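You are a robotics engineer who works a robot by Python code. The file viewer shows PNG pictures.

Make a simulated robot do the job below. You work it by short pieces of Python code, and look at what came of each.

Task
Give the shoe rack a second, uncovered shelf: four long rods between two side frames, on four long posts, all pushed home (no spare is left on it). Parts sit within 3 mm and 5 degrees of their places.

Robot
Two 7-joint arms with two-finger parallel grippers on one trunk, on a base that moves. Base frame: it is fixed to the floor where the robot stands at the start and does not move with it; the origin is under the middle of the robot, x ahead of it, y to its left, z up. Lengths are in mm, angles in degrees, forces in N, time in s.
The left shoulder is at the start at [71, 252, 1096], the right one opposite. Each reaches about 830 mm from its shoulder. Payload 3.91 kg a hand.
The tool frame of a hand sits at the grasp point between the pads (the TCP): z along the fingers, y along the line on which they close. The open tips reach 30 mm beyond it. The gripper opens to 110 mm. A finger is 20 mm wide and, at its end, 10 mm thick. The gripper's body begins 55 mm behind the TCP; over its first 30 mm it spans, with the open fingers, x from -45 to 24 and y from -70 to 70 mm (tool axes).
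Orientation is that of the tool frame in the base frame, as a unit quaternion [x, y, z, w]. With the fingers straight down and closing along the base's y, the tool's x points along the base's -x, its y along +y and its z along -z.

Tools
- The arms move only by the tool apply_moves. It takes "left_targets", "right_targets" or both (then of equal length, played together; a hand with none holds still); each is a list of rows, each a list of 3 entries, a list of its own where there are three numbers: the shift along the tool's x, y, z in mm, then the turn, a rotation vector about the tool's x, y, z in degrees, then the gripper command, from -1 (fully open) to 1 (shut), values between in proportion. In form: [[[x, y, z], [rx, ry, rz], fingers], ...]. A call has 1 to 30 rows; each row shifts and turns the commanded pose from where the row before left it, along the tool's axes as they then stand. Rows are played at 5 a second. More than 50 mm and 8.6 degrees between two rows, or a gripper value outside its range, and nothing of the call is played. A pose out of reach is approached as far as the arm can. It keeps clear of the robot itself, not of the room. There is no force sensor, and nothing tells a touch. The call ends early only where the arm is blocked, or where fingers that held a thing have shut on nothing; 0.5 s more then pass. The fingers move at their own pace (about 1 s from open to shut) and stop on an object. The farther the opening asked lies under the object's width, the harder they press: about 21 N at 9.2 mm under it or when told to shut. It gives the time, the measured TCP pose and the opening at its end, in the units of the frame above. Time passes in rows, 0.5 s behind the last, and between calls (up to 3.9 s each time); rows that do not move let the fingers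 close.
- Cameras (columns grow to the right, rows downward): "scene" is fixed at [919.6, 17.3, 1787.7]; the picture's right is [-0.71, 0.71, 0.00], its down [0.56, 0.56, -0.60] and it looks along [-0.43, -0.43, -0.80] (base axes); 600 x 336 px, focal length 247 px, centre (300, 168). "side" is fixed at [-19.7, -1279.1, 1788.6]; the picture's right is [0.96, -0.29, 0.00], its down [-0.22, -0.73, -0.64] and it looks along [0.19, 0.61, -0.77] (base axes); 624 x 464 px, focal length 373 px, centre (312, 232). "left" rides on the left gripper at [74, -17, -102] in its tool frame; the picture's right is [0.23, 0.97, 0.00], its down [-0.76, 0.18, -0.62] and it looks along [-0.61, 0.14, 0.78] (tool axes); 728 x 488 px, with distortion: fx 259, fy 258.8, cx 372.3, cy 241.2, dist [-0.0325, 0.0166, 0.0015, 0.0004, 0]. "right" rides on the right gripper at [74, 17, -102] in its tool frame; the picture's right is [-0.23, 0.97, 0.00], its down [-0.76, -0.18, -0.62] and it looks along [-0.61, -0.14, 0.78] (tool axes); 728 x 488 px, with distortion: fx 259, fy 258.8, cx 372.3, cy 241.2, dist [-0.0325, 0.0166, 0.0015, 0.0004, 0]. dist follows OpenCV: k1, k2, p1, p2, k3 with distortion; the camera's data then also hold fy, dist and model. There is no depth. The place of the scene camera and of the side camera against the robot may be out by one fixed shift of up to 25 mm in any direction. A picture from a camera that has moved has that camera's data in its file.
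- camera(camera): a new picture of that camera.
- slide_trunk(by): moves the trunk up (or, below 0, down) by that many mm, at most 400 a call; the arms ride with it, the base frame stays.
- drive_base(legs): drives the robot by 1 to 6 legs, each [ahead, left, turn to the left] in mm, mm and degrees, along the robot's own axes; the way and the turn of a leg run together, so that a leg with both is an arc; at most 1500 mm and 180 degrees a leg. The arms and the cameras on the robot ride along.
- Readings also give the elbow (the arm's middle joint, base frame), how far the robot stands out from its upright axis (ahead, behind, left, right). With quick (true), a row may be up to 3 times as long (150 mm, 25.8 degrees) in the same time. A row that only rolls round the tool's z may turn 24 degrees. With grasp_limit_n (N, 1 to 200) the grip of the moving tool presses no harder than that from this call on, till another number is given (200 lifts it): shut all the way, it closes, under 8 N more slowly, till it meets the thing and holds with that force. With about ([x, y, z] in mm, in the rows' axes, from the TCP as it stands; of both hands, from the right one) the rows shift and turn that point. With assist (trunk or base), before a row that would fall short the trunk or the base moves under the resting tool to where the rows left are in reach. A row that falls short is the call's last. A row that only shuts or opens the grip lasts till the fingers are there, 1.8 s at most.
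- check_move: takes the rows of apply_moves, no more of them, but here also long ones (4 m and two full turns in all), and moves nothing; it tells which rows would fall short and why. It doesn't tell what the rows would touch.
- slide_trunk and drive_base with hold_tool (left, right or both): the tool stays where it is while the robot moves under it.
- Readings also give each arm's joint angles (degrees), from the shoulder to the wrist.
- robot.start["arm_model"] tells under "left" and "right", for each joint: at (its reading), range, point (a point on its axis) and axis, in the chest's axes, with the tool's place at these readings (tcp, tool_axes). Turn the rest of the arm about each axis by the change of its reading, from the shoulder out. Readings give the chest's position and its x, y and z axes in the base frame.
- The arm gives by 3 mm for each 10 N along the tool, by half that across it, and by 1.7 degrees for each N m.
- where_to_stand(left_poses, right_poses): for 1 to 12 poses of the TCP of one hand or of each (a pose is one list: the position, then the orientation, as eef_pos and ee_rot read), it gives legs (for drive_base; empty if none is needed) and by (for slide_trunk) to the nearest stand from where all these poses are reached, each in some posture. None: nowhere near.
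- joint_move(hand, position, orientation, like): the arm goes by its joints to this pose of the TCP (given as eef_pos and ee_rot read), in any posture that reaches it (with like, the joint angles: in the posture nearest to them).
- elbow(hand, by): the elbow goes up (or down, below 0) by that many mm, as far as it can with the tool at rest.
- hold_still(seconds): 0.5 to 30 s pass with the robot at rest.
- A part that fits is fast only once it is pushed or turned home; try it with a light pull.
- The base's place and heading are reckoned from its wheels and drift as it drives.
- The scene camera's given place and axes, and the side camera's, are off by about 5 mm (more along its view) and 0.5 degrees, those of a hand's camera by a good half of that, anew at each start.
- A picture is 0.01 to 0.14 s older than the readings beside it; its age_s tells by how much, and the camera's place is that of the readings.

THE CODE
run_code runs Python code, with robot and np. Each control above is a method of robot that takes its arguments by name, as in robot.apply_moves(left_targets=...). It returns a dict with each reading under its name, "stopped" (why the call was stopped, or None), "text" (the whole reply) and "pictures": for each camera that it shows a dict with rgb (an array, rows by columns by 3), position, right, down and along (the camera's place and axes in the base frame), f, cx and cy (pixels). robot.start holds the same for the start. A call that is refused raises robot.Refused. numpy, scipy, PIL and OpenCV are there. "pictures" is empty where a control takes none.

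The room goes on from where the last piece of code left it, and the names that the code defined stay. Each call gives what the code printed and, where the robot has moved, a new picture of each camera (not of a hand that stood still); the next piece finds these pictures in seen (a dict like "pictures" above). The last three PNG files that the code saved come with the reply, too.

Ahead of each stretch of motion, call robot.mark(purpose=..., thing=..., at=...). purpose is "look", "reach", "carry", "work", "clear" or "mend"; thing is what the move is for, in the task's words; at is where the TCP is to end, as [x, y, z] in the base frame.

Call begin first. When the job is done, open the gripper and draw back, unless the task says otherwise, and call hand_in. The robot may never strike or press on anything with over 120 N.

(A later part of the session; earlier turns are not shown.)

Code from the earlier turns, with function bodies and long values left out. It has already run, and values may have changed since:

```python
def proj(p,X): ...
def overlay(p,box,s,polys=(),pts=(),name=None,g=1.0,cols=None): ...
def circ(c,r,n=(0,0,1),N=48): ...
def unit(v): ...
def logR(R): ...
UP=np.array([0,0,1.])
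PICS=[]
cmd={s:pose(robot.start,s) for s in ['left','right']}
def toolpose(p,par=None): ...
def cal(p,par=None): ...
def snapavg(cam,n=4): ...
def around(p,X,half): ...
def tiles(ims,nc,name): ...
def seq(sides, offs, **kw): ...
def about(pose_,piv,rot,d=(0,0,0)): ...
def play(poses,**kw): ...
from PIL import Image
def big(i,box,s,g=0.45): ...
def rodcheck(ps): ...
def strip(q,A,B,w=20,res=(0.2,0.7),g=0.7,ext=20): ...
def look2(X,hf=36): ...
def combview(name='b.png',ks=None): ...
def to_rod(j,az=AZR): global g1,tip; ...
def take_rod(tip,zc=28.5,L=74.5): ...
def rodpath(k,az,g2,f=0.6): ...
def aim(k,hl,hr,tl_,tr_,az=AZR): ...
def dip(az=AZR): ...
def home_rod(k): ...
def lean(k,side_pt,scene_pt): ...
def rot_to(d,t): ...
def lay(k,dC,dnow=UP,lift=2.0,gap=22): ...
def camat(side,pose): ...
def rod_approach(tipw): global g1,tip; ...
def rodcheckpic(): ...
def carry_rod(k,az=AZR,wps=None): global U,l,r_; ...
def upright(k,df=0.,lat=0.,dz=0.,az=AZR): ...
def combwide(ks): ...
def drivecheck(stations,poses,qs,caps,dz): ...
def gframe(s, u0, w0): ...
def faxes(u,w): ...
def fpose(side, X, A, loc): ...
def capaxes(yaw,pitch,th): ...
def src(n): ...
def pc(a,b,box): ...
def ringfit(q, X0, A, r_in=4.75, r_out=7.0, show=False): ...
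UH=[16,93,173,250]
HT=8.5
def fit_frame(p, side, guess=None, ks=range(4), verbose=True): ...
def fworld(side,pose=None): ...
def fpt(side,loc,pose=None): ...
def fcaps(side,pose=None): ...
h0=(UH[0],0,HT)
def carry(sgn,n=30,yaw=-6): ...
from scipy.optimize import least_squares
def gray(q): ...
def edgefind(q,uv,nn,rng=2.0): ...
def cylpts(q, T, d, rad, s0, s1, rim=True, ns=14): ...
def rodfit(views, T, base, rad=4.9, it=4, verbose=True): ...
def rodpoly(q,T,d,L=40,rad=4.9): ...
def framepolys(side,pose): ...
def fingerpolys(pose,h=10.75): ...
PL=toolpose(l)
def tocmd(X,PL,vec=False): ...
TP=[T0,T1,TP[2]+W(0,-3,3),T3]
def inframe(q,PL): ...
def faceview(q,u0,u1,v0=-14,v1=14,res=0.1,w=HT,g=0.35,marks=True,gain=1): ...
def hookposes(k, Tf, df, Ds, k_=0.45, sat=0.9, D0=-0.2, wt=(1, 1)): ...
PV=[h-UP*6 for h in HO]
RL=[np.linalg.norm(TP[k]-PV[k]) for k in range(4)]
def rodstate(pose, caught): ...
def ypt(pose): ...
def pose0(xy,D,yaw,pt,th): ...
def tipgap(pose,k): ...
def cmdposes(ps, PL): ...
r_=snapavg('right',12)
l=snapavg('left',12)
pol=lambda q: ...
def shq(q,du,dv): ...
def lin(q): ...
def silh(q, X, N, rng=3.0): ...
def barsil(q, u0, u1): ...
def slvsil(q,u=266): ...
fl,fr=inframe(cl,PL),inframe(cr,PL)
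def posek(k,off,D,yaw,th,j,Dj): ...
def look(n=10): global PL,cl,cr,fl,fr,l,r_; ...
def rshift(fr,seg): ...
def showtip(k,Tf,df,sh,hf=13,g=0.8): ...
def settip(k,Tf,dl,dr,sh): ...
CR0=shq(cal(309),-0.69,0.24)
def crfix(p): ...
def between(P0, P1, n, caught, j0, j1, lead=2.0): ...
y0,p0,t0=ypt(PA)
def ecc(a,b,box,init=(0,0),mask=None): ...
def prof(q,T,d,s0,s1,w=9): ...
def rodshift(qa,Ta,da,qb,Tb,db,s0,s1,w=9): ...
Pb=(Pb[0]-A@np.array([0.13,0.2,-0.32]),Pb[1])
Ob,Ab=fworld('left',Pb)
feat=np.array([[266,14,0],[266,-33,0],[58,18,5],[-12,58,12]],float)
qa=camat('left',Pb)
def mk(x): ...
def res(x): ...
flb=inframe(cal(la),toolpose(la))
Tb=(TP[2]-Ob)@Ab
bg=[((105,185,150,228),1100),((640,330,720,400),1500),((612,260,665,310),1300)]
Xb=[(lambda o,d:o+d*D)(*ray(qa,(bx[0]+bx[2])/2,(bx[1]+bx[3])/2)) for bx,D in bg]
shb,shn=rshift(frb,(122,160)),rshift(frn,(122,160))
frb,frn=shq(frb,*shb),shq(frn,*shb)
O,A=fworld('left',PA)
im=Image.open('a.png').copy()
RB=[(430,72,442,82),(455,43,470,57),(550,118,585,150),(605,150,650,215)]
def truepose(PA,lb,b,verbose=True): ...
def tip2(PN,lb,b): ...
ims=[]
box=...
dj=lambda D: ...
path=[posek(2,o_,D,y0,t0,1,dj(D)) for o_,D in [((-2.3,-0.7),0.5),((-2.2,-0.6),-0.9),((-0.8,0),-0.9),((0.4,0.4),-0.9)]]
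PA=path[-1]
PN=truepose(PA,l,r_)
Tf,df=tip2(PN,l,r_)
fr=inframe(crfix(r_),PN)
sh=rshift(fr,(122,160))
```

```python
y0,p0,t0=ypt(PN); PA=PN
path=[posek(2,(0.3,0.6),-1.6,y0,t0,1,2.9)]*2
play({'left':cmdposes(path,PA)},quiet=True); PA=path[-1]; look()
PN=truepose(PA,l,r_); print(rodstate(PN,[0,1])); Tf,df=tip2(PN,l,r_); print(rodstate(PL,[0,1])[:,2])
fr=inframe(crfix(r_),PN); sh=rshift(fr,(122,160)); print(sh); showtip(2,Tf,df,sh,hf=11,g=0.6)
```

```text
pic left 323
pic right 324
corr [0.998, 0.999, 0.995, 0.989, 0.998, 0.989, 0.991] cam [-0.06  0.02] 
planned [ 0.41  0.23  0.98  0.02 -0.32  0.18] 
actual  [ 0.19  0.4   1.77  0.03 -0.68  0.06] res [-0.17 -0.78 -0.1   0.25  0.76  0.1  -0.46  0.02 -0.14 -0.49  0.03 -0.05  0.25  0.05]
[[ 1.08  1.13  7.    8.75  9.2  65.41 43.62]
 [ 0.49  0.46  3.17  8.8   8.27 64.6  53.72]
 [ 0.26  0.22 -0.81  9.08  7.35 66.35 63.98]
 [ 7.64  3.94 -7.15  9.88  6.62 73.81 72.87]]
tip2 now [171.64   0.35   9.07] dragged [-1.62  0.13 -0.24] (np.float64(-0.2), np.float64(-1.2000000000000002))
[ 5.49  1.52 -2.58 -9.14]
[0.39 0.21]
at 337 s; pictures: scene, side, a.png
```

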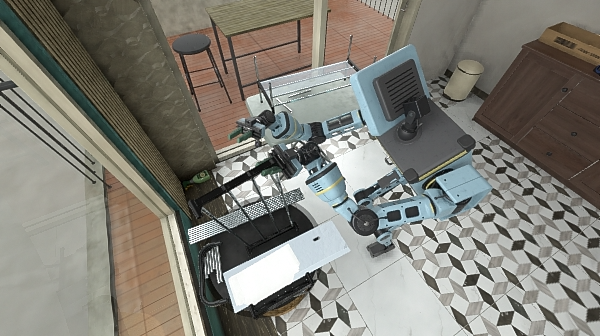

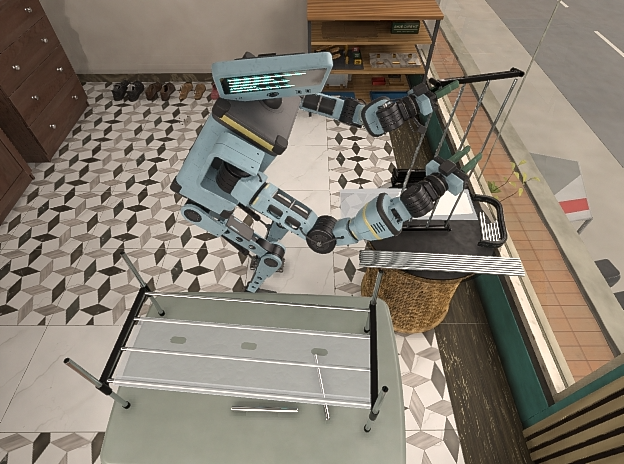

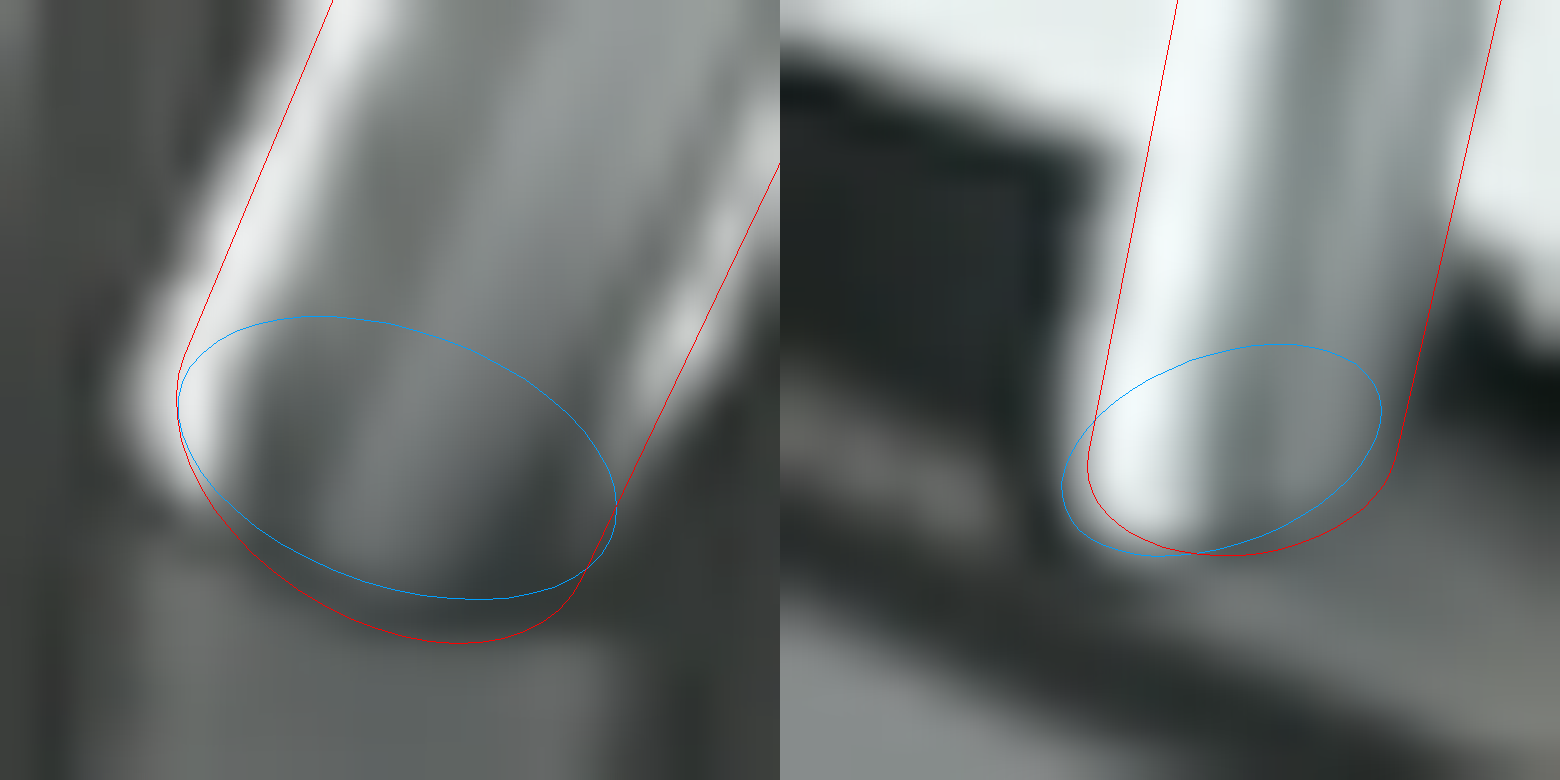

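```python
O,A=fworld('left',PN); Ac=fworld('left')[1]
seq(['left'],[Ac@np.array([-0.5,0,-0.25]),Ac@np.array([-1.5,-0.05,-0.25])],quiet=True); PA=(PN[0]+A@np.array([-1.5,-0.05,-0.25]),PN[1]); look()
PN=truepose(PA,l,r_); print(rodstate(PN,[0,1])); Tf,df=tip2(PN,l,r_); print(rodstate(PL,[0,1])[:,2])
fr=inframe(crfix(r_),PN); sh=rshift(fr,(122,160)); print(sh); showtip(2,Tf,df,sh,hf=11,g=0.6)
```

```text
pic left 325
pic right 326
corr [0.998, 0.999, 0.992, 0.98, 0.998, 0.989, 0.992] cam [-0.12  0.02] 
planned [-1.31  0.35  1.5   0.03 -0.68  0.06] 
actual  [-1.18  0.37  1.36  0.02 -0.69  0.08] res [-0.04 -1.12 -0.07 -0.06  2.54  0.41 -1.18  0.01  0.24 -1.29 -0.04  0.4   0.15 -0.41]
[[ 1.03  1.1   6.81  8.61  9.19 63.98 43.55]
 [ 0.46  0.43  2.99  8.66  8.26 63.18 53.62]
 [ 1.63  0.25 -1.2   9.08  7.35 66.35 63.98]
 [ 9.02  3.94 -7.52  9.87  6.62 73.81 72.87]]
tip2 now [173.61   0.81   9.61] dragged [-1.02  0.56 -0.09] (np.float64(0.35000000000000003), np.float64(-0.45))
[ 5.4   1.4  -2.97 -9.55]
[0.43 0.28]
at 338 s; pictures: scene, side, a.png
```

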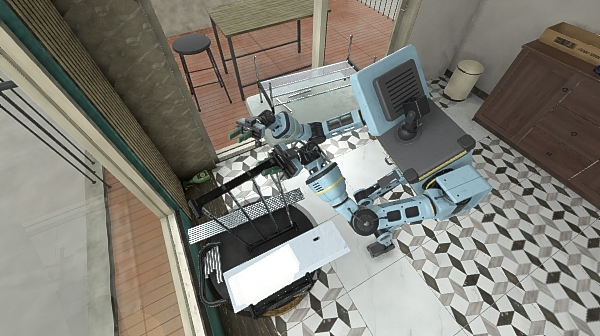

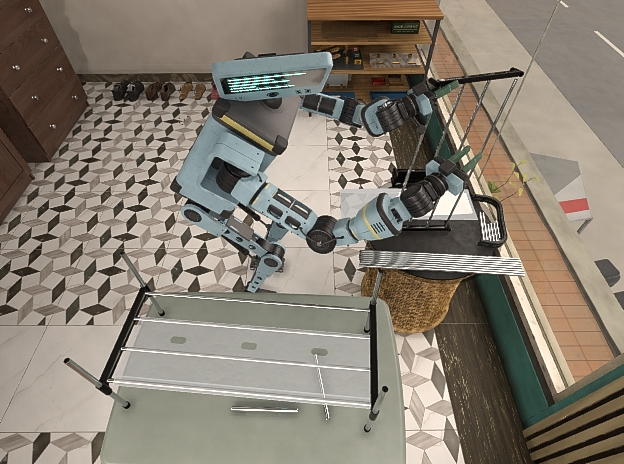

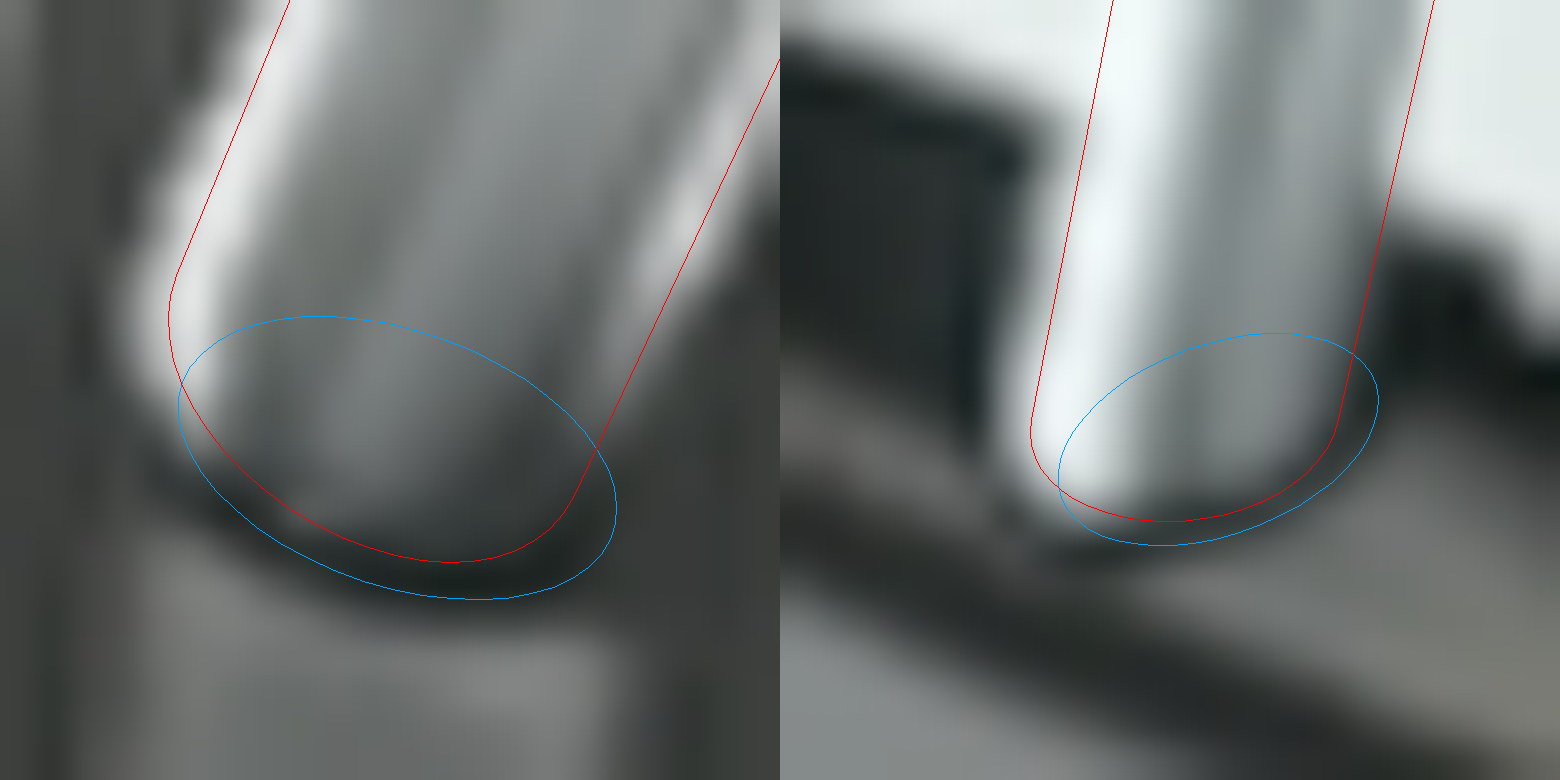

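```python
def tipmoves(Tf,targets):
    global PA
    Ac=fworld('left')[1]; offs=[Tf-np.array([u,v,HT-D]) for u,v,D in targets]; seq(['left'],[Ac@o_ for o_ in offs],quiet=True); PA=(PN[0]+fworld('left',PN)[1]@offs[-1],PN[1]); look()
tipmoves(Tf,[(173.55,0.65,-0.5),(173.5,0.55,0.15),(173.4,0.45,0.4),(172.8,-0.1,0.5),(172.1,-0.6,0.6),(171.6,-0.8,0.7)])
PN=truepose(PA,l,r_); print(rodstate(PN,[0,1])); Tf,df=tip2(PN,l,r_); print(rodstate(PL,[0,1])[:,2])
fr=inframe(crfix(r_),PN); sh=rshift(fr,(122,160)); print(sh); showtip(2,Tf,df,sh,hf=11,g=0.6)
```

```text
pic left 327
pic right 328
corr [0.998, 0.998, 0.992, 0.984, 0.998, 0.988, 0.991] cam [-0.14  0.04] 
planned [ 0.8   1.98  3.19  0.02 -0.69  0.08] 
actual  [ 0.2   2.23  2.74  0.01 -0.71  0.05] res [-0.1  -0.94  0.25  0.64  1.16 -0.23 -0.95  0.15  0.16 -0.25 -0.35 -0.18  0.58  0.62]
[[ 1.16  1.25  7.53  8.73  9.4  65.82 41.67]
 [ 0.58  0.56  3.78  8.78  8.46 65.02 51.79]
 [ 0.23 -1.61  0.16  9.05  7.36 66.35 63.98]
 [ 7.62  2.11 -6.13  9.85  6.64 73.81 72.87]]
tip2 now [173.71  -0.96   8.5 ] dragged [0.48 0.66 0.16] (np.float64(0.75), np.float64(0.8))
[ 6.09  2.19 -1.53 -8.07]
[0.33 0.14]
at 339 s; pictures: scene, side, a.png
```

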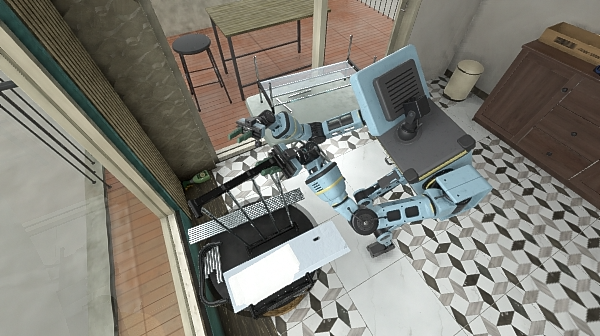

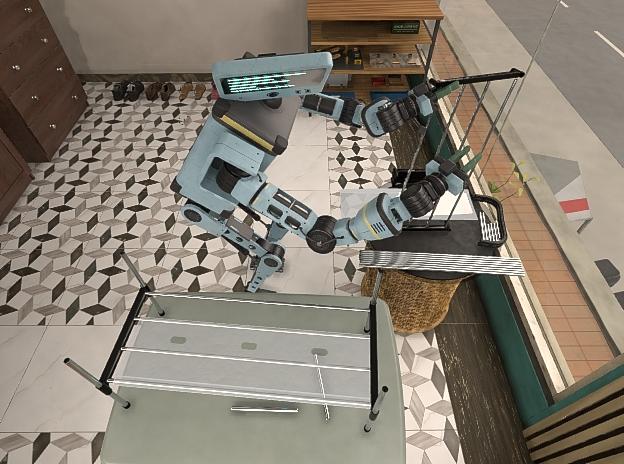

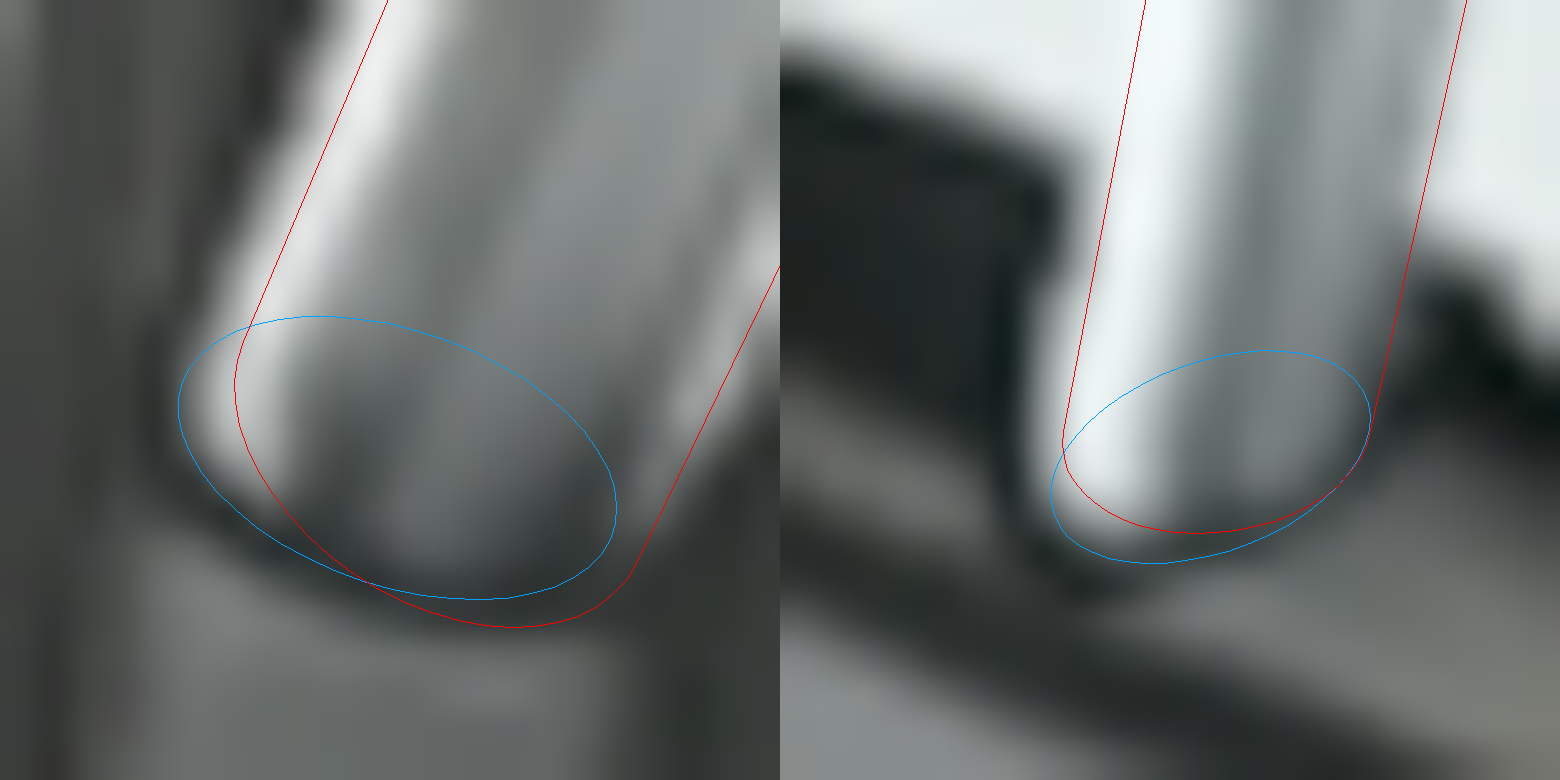

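```python
for i in (303,309,312,314,316,318,320,322,324,326,328):
    out=[]
    for k in (2,3):
        d=unit(TP[k]-PV[k]); out.append(round(rodshift(crfix(PICS[316]),TP[k],d,crfix(PICS[i]),TP[k],d,35,75)[0],2))
    print(i,out,ecc(PICS[316],PICS[i],(440,170,490,215))[1] if i>303 else '')
sd=snapavg('side',4); sc=snapavg('scene',4)
tiles([big(282,(375,205,465,240),9,0.5),big(sd['id'],(375,205,465,240),9,0.5),big(281,(235,205,325,262),9,0.5),big(sc['id'],(235,205,325,262),9,0.5)],2,'a.png')
print([ecc(PICS[282],sd,bx) for bx in [(381,220,392,234),(445,222,455,234),(395,226,445,234)]])
```

```text
303 [np.float64(0.1), np.float64(0.0)] 
309 [np.float64(0.25), np.float64(0.35)] [-0.14  0.04]
312 [np.float64(0.0), np.float64(0.15)] [-0.06  0.12]
314 [np.float64(0.15), np.float64(0.15)] [-0.08 -0.03]
316 [np.float64(0.0), np.float64(0.0)] [0. 0.]
318 [np.float64(0.85), np.float64(0.3)] [-0.07  0.05]
320 [np.float64(1.1), np.float64(0.2)] [-0.11 -0.01]
322 [np.float64(-1.6), np.float64(0.3)] [-0.12  0.03]
324 [np.float64(-1.15), np.float64(0.0)] [-0.01  0.01]
326 [np.float64(-0.4), np.float64(0.15)] [-0.05  0.01]
328 [np.float64(0.8), np.float64(0.15)] [-0.07  0.04]
pic side 329
pic scene 330
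Traceback (most recent call last):
  File "code208", line 8, in <module>
    print([ecc(PICS[282],sd,bx) for bx in [(381,220,392,234),(445,222,455,234),(395,226,445,234)]])
           ~~~^^^^^^^^^^^^^^^^^
  File "code199", line 3, in ecc
    c,M=cv2.findTransformECC(A[y0:y1,x0:x1].copy(),B,M,cv2.MOTION_TRANSLATION,(3,200,1e-7),None,1); return round(c,3),M[:,2]-[x0,y0]
        ~~~~~~~~~~~~~~~~~~~~^^^^^^^^^^^^^^^^^^^^^^^^^^^^^^^^^^^^^^^^^^^^^^^^^^^^^^^^^^^^^^^^^^^^^^
cv2.error: OpenCV(4.12.0) /io/opencv/modules/video/src/ecc.cpp:589: error: (-7:Iterations do not converge) The algorithm stopped before its convergence. The correlation is going to be minimized. Images may be uncorrelated or non-overlapped in function 'findTransformECC'
at 339 s; pictures: a.png
```

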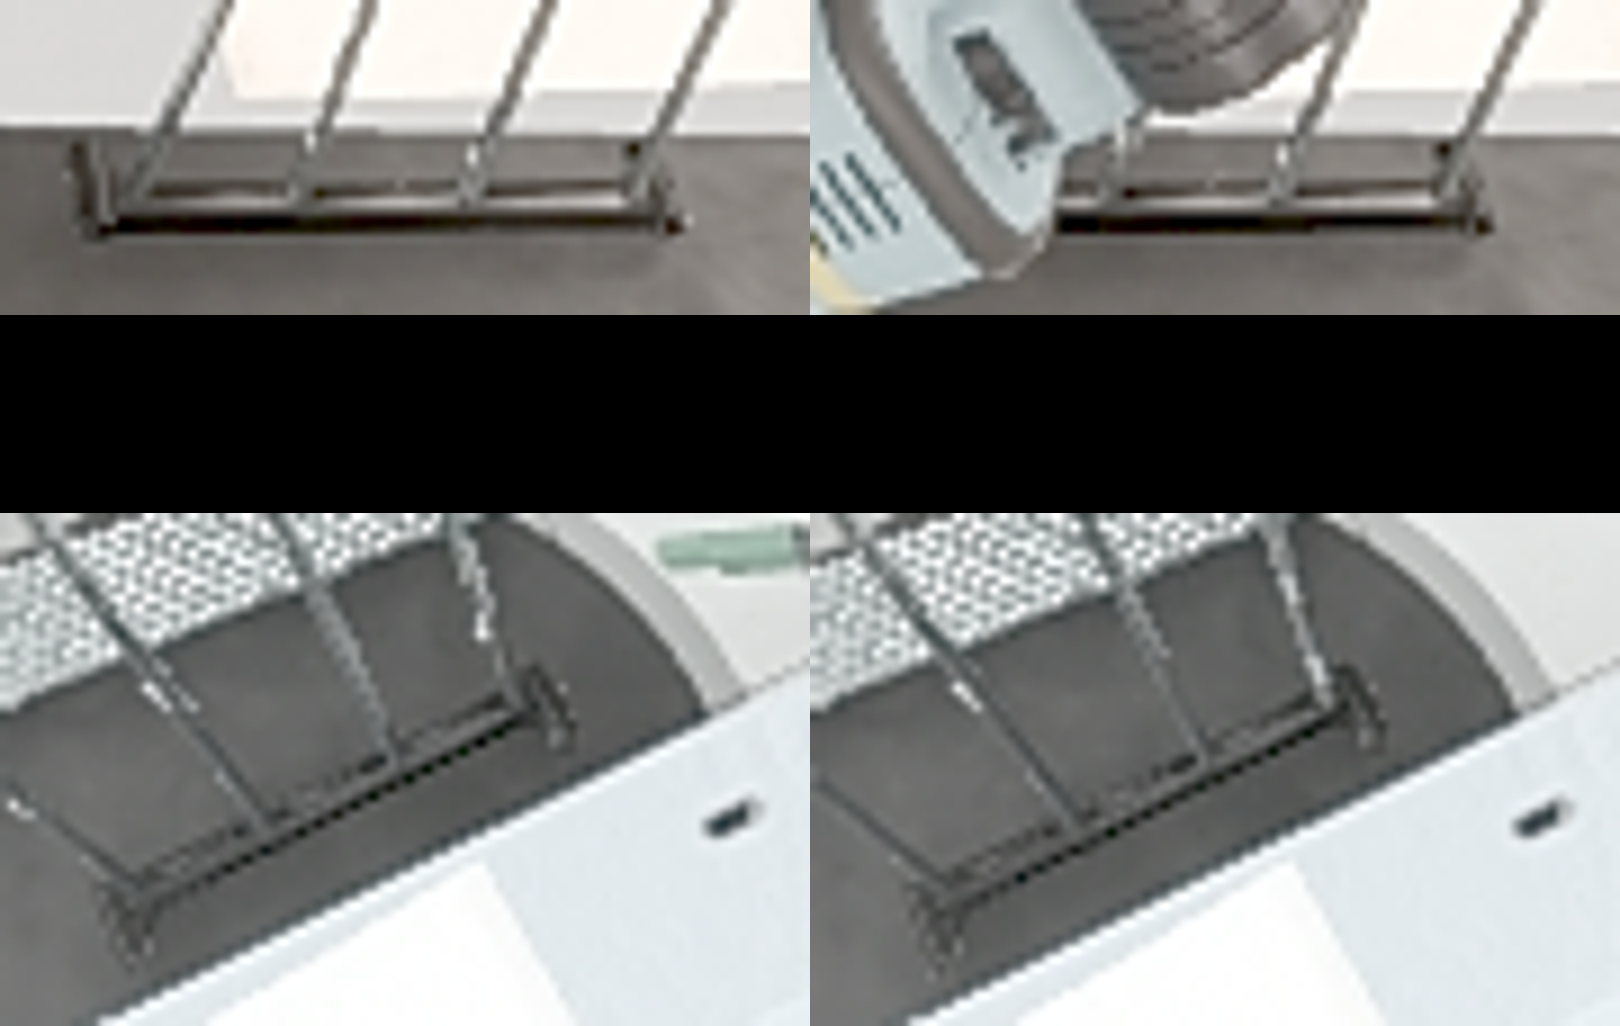

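```python
Tf0=Tf+np.array([0,0,-0.3])   # the command lies about 0.3 mm deeper than the frame
tipmoves(Tf0,[(173.7,-0.95,-0.35),(173.5,-0.4,-0.35),(173.2,0.15,-0.35)])
PN=truepose(PA,l,r_); print(rodstate(PN,[0,1])); Tf,df=tip2(PN,l,r_)
if abs(Tf[0]-173.2)<0.45 and abs(Tf[1]-0.15)<0.4:
    tipmoves(Tf,[(173.2,0.15,0.0),(173.25,0.2,0.5),(173.3,0.25,1.0),(173.0,0.15,1.2),(172.5,-0.1,1.3),(172.5,-0.1,1.8),(172.6,0,2.3)])
    PN=truepose(PA,l,r_); print(rodstate(PN,[0,1])); Tf,df=tip2(PN,l,r_)
print(rodstate(PL,[0,1])[:,2])
fr=inframe(crfix(r_),PN); sh=rshift(fr,(122,160)); print(sh); showtip(2,Tf,df,sh,hf=11,g=0.6)
```

```text
pic left 331
pic right 332
corr [0.997, 0.998, 0.986, 0.987, 0.999, 0.989, 0.992] cam [-0.16  0.04] 
planned [ 0.71  1.13  2.09  0.01 -0.71  0.05] 
actual  [ 1.03  1.88  2.8   0.01 -0.67  0.06] res [ 0.31 -0.44 -0.02  0.9   0.87 -0.41 -0.56  0.2   0.36  0.27 -0.53 -0.31  0.41  0.92]
[[ 1.19  1.26  7.62  8.85  9.37 66.62 42.14]
 [ 0.6   0.57  3.82  8.9   8.43 65.8  52.26]
 [-0.6  -1.26  0.22  9.09  7.36 66.35 63.98]
 [ 6.78  2.45 -6.13  9.89  6.63 73.81 72.87]]
tip2 now [173.67  -0.57   8.58] dragged [1.27 0.69 0.29] (np.float64(0.9500000000000001), np.float64(1.4500000000000002))
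[ 6.08  2.11 -1.72 -8.29]
[0.36 0.16]
at 340 s; pictures: scene, side, a.png
```

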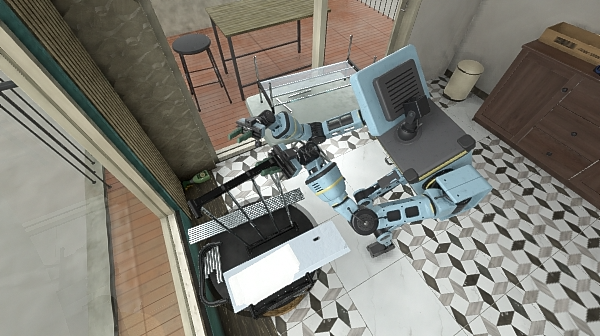

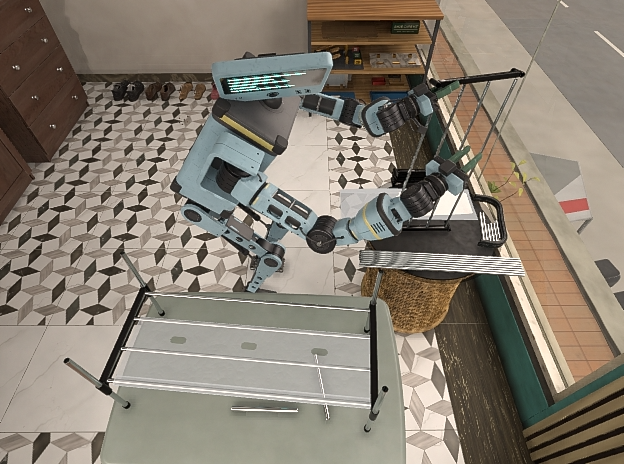

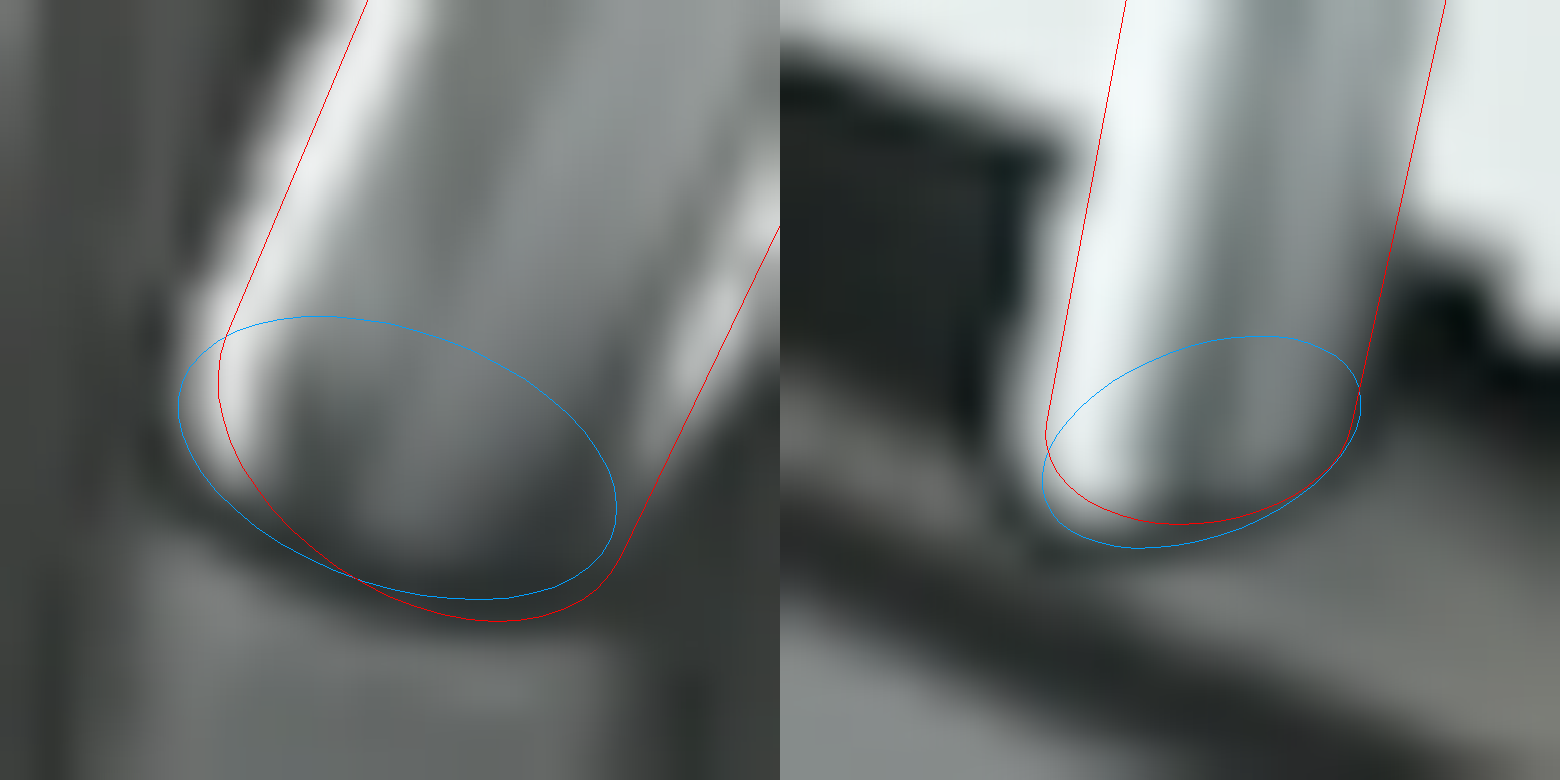

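```python
tipmoves(Tf,[(173.67,-0.1,0.0),(173.67,0.35,0.05),(173.67,0.35,0.1),(173.75,0.4,0.6),(173.8,0.1,1.0),(173.85,-0.3,1.3),(173.9,-0.4,1.9),(174.0,-0.35,2.6)])
PN=truepose(PA,l,r_); print(rodstate(PN,[0,1])); Tf,df=tip2(PN,l,r_)
print(rodstate(PL,[0,1])[:,2])
fr=inframe(crfix(r_),PN); sh=rshift(fr,(122,160)); print(sh); showtip(2,Tf,df,sh,hf=11,g=0.6)
```

```text
pic left 333
pic right 334
corr [0.998, 0.999, 0.98, 0.992, 0.999, 0.989, 0.991] cam [-0.13 -0.  ] 
planned [ 0.67  1.66  5.48  0.01 -0.67  0.06] 
actual  [ 1.44  1.26  3.23  0.01 -0.66  0.07] res [ 0.08 -0.46  0.07  1.58  0.19 -0.34 -0.08  0.19  0.41  0.61 -0.59 -0.31  0.25  0.73]
[[ 1.27  1.33  8.1   8.91  9.32 67.03 42.77]
 [ 0.67  0.63  4.26  8.96  8.37 66.2  52.88]
 [-1.01 -0.64  0.63  9.11  7.36 66.35 63.98]
 [ 6.37  3.06 -5.73  9.9   6.63 73.81 72.87]]
tip2 now [173.75  -0.56   8.16] dragged [1.76 0.08 0.29] (np.float64(0.45), np.float64(1.4500000000000002))
[ 8.1   4.2   0.51 -5.98]
[0.3  0.11]
at 342 s; pictures: scene, side, a.png
```

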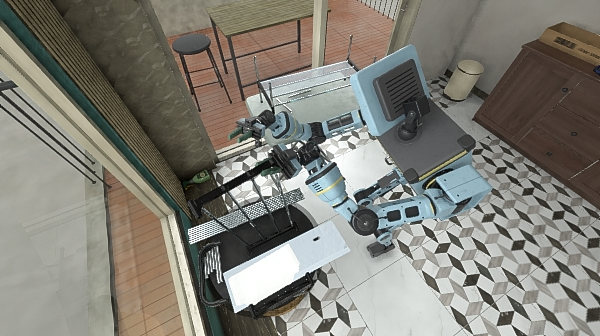

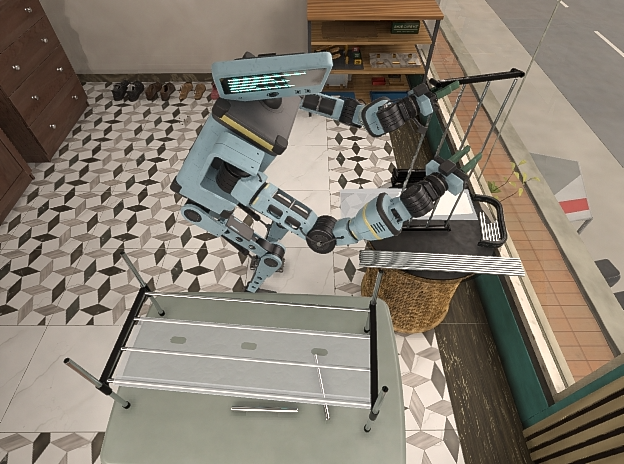

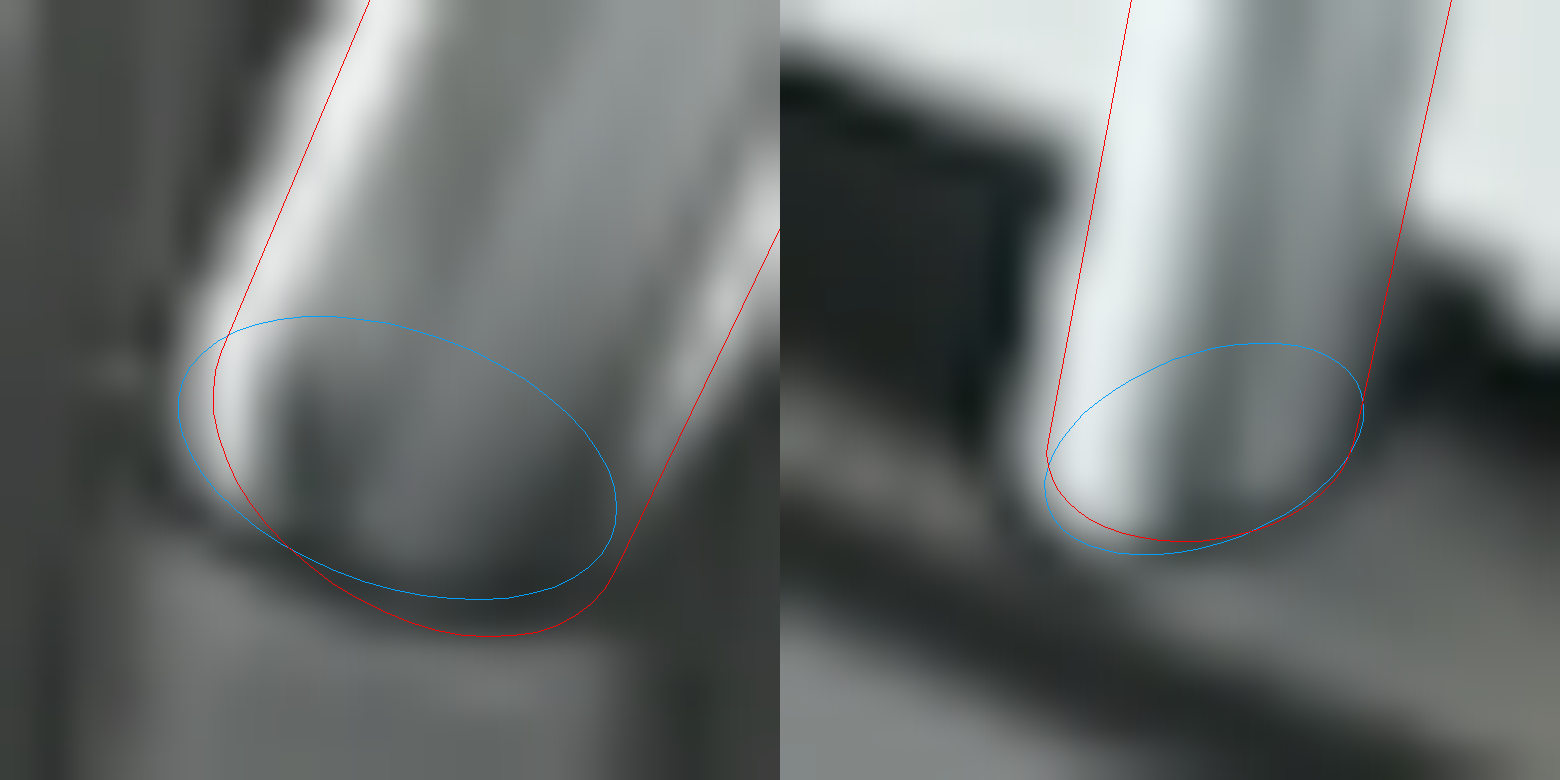

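```python
def frot(steps,piv=h0):
    # steps: (shift u,v,w, turn u,v,w) in the frame's axes, from the present command
    global PA
    Ac=fworld('left')[1]; Xc=fpt('left',piv); play({'left':[about(cmd['left'],Xc,Ac@np.array(s[3:],float),Ac@np.array(s[:3],float)) for s in steps]},quiet=True)
    A=fworld('left',PN)[1]; s=steps[-1]; PA=about(PN,fpt('left',piv,PN),A@np.array(s[3:],float),A@np.array(s[:3],float)); look()
frot([(0,0,-0.5,0,-0.2,0),(0,0,-1.0,0,-0.4,0),(-0.1,-0.1,-1.2,0,-0.7,0),(-0.2,-0.2,-1.2,0,-1.0,0)])
PN=truepose(PA,l,r_); print(rodstate(PN,[0,1])); Tf,df=tip2(PN,l,r_)
print(rodstate(PL,[0,1])[:,2])
fr=inframe(crfix(r_),PN); sh=rshift(fr,(122,160)); print(sh); showtip(2,Tf,df,sh,hf=11,g=0.6); im=Image.open('a.png').copy()
O,A=fworld('left',PN); T3f=(TP[3]-O)@A; d3f=unit(TP[3]-PV[3])@A; print(T3f); showtip(3,T3f,d3f,sh,hf=14,g=0.5); tiles([im,Image.open('a.png').copy()],1,'a.png')
```

```text
pic left 335
pic right 336
corr [0.998, 0.998, 0.979, 0.969, 0.998, 0.944, 0.99] cam [-0.13  0.05] 
planned [ 1.2   1.06  4.76  0.01 -1.66  0.07] 
actual  [ 0.97  0.77  5.03  0.43 -1.22  0.01] res [ 0.28 -1.27  0.01  0.94  2.39 -1.09 -2.67  0.72  0.49 -0.52 -0.14  0.29  0.    0.07]
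[[ 1.24  1.33  8.5   8.3   8.87 66.6  42.99]
 [ 0.79  0.75  5.38  8.36  7.93 65.89 53.1 ]
 [-0.59 -0.17  2.44  8.53  6.94 66.35 63.98]
 [ 6.85  3.66 -3.08  9.33  6.22 73.81 72.87]]
tip2 now [174.16  -0.21   6.32] dragged [ 1.75 -0.05  0.26] (np.float64(0.30000000000000004), np.float64(1.35))
[ 8.11  5.25  2.68 -2.61]
[0.3  0.16]
[256.85   3.66  11.58]
at 343 s; pictures: scene, side, a.png
```

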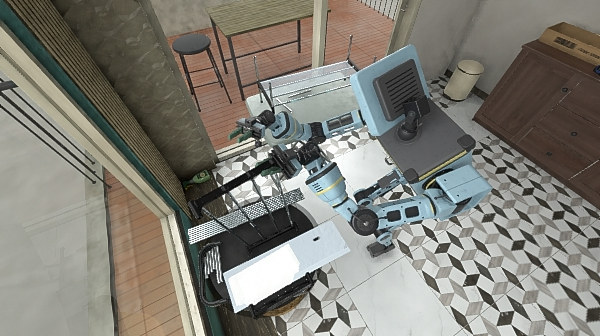

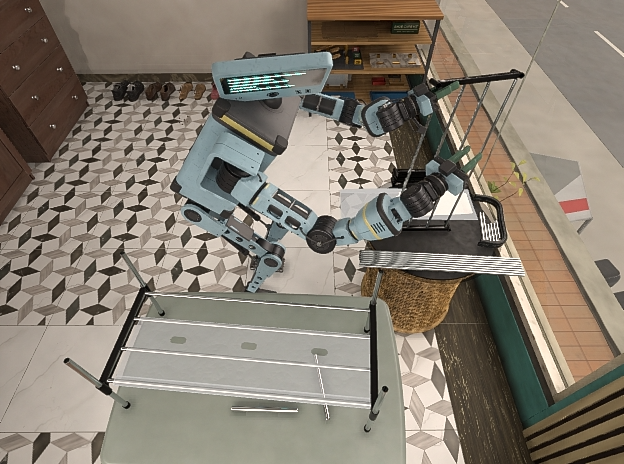

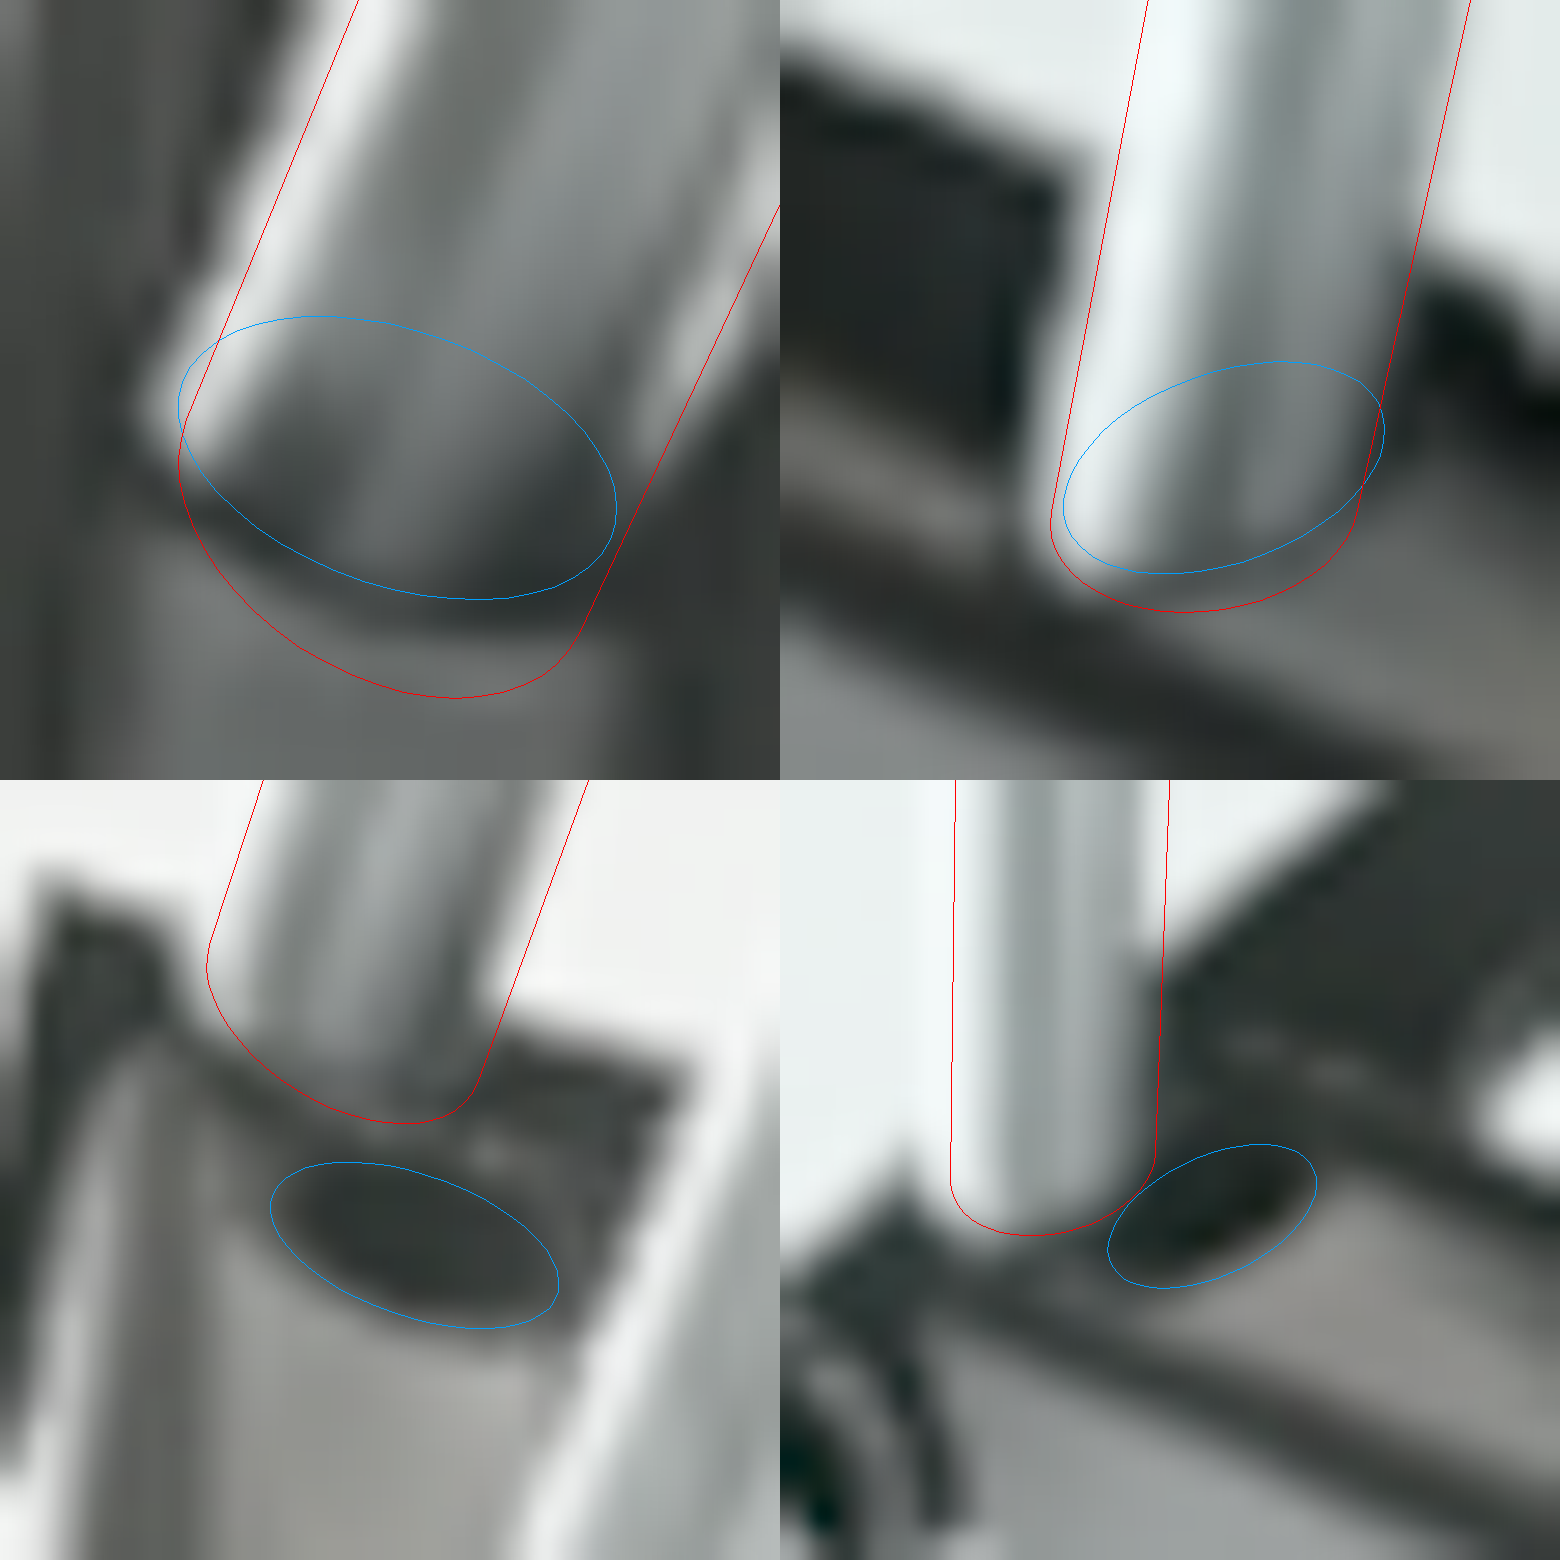

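```python
PL_=PL; PL=PN; X=settip(3,T3f,(0.1,0),(-0.6,0.25),sh); PL=PL_
O,A=fworld('left',PN); TP[3]=O+A@X; RL[3]=np.linalg.norm(TP[3]-PV[3]); print(RL,ypt(PN))
REF3=(PN,l,r_)
P1=posek(3,(2.3,0.4),-1.3,7.2,11.4,2,1.9); path=between(PN,P1,6,[0,1,2],0,2,lead=1.0)
for p in path: st=rodstate(p,[0,1,2]); print(st[0,2:],st[1,2:],st[2,2:],st[3,:5],round(tipgap(p,3),1))
```

```text
tip [258.47   3.54  10.85] [0.1, 0.1] at face [258.86   3.8    8.5 ]
[np.float64(627.2315789725516), np.float64(626.8821641365425), np.float64(627.0492097598601), np.float64(627.5941742391143)] (np.float64(8.730967819270669), np.float64(1.5780321708063996), np.float64(11.859315909797177))
[ 8.47  8.35  8.8  67.05 43.27] [ 5.34  8.41  7.88 66.36 53.23] [ 2.18  8.67  6.94 67.83 63.63] [ 8.    3.28 -2.31  9.47  6.15] 1.4
[ 8.43  8.47  8.63 68.17 43.99] [ 5.29  8.52  7.74 67.53 53.56] [ 2.13  8.78  6.85 69.05 63.57] [ 6.82  2.65 -2.1   9.46  6.02] 1.2
[ 8.4   8.62  8.41 69.63 44.93] [ 5.24  8.67  7.57 69.05 53.99] [ 2.07  8.91  6.71 70.63 63.49] [ 5.28  1.87 -1.82  9.45  5.86] 0.9
[ 8.37  8.77  8.18 71.09 45.86] [ 5.19  8.81  7.39 70.56 54.43] [ 2.01  9.05  6.58 72.21 63.4 ] [ 3.74  1.1  -1.53  9.44  5.7 ] 0.6
[ 8.34  8.89  8.01 72.21 46.58] [ 5.14  8.92  7.25 71.72 54.76] [ 1.96  9.16  6.48 73.41 63.34] [ 2.56  0.51 -1.34  9.44  5.58] 0.5
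[ 8.31  8.94  7.94 72.65 46.87] [ 5.1   8.98  7.2  72.19 54.89] [ 1.9   9.21  6.44 73.89 63.31] [ 2.08  0.27 -1.3   9.44  5.53] 0.4
at 343 s; pictures: none, as the robot has not moved
```

```python
P1=posek(3,(2.4,0.3),-1.45,7.2,11.4,2,1.85); path=between(PN,P1,6,[0,1,2],0,2,lead=1.0)
play({'left':cmdposes(path,PN)},quiet=True); PA=path[-1]; look()
def tip3(PN,lb,b):
    P0,l0,r0=REF3; O0,A0=fworld('left',P0); On,An=fworld('left',PN); d=unit(TP[3]-PV[3]); T0_,Tn=(TP[3]-O0)@A0,(TP[3]-On)@An
    e1,n1=rodshift(inframe(cal(l0),toolpose(l0)),T0_,d@A0,inframe(cal(lb),toolpose(lb)),Tn,d@An,10,22); e2,n2=rodshift(inframe(crfix(r0),P0),T0_,d@A0,inframe(crfix(b),PN),Tn,d@An,22,60)
    dX=np.linalg.solve([n1,n2,d@An],[e1,e2,0]); print('tip3 now',Tn+dX,'moved',dX,(e1,e2)); return Tn+dX,d@An
PN=truepose(PA,l,r_); print(rodstate(PN,[0,1,2])); Tf,df=tip3(PN,l,r_); print(rodstate(PL,[0,1,2])[:,2]); print('frame in hand',slvsil(fl))
fr=inframe(crfix(r_),PN); sh=rshift(fr,(122,160)); print(sh); showtip(3,Tf,df,sh,hf=11,g=0.55)
tiles([big(l['id'],(330,0,450,180),5,0.55),big(r_['id'],(420,10,620,190),5,0.55)],2,'b.png')
```

```text
pic left 337
pic right 338
corr [0.997, 0.997, 0.933, 0.906, 0.998, 0.836, 0.978] cam [-0.03  0.01] 
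planned [ 7.3   2.03  5.92  0.83 -1.33  1.56] 
actual  [ 6.52  1.42  7.35  0.62 -1.85  1.45] res [-0.45 -2.38 -0.61  1.07  0.12 -1.01  0.1   0.77 -6.65 -0.78  0.52  0.19  0.19 -0.91]
[[ 1.27  1.23  8.61  8.4   8.15 71.83 46.98]
 [ 0.89  0.78  6.    8.45  7.4  71.45 55.06]
 [ 0.52  0.4   3.43  8.69  6.64 73.26 63.55]
 [ 2.92  0.87  0.73  8.98  5.75 75.35 73.38]]
tip3 now [253.05   0.75   7.77] moved [ 0.13 -0.12  0.01] (np.float64(-0.1), np.float64(0.0))
[ 7.21  4.57  1.97 -0.7 ]
frame in hand [(0.87, array([ 0.29, -0.96])), (-0.3, array([-0.28,  0.96]))]
[0.33 0.24]
at 344 s; pictures: scene, left, side, a.png, b.png
```

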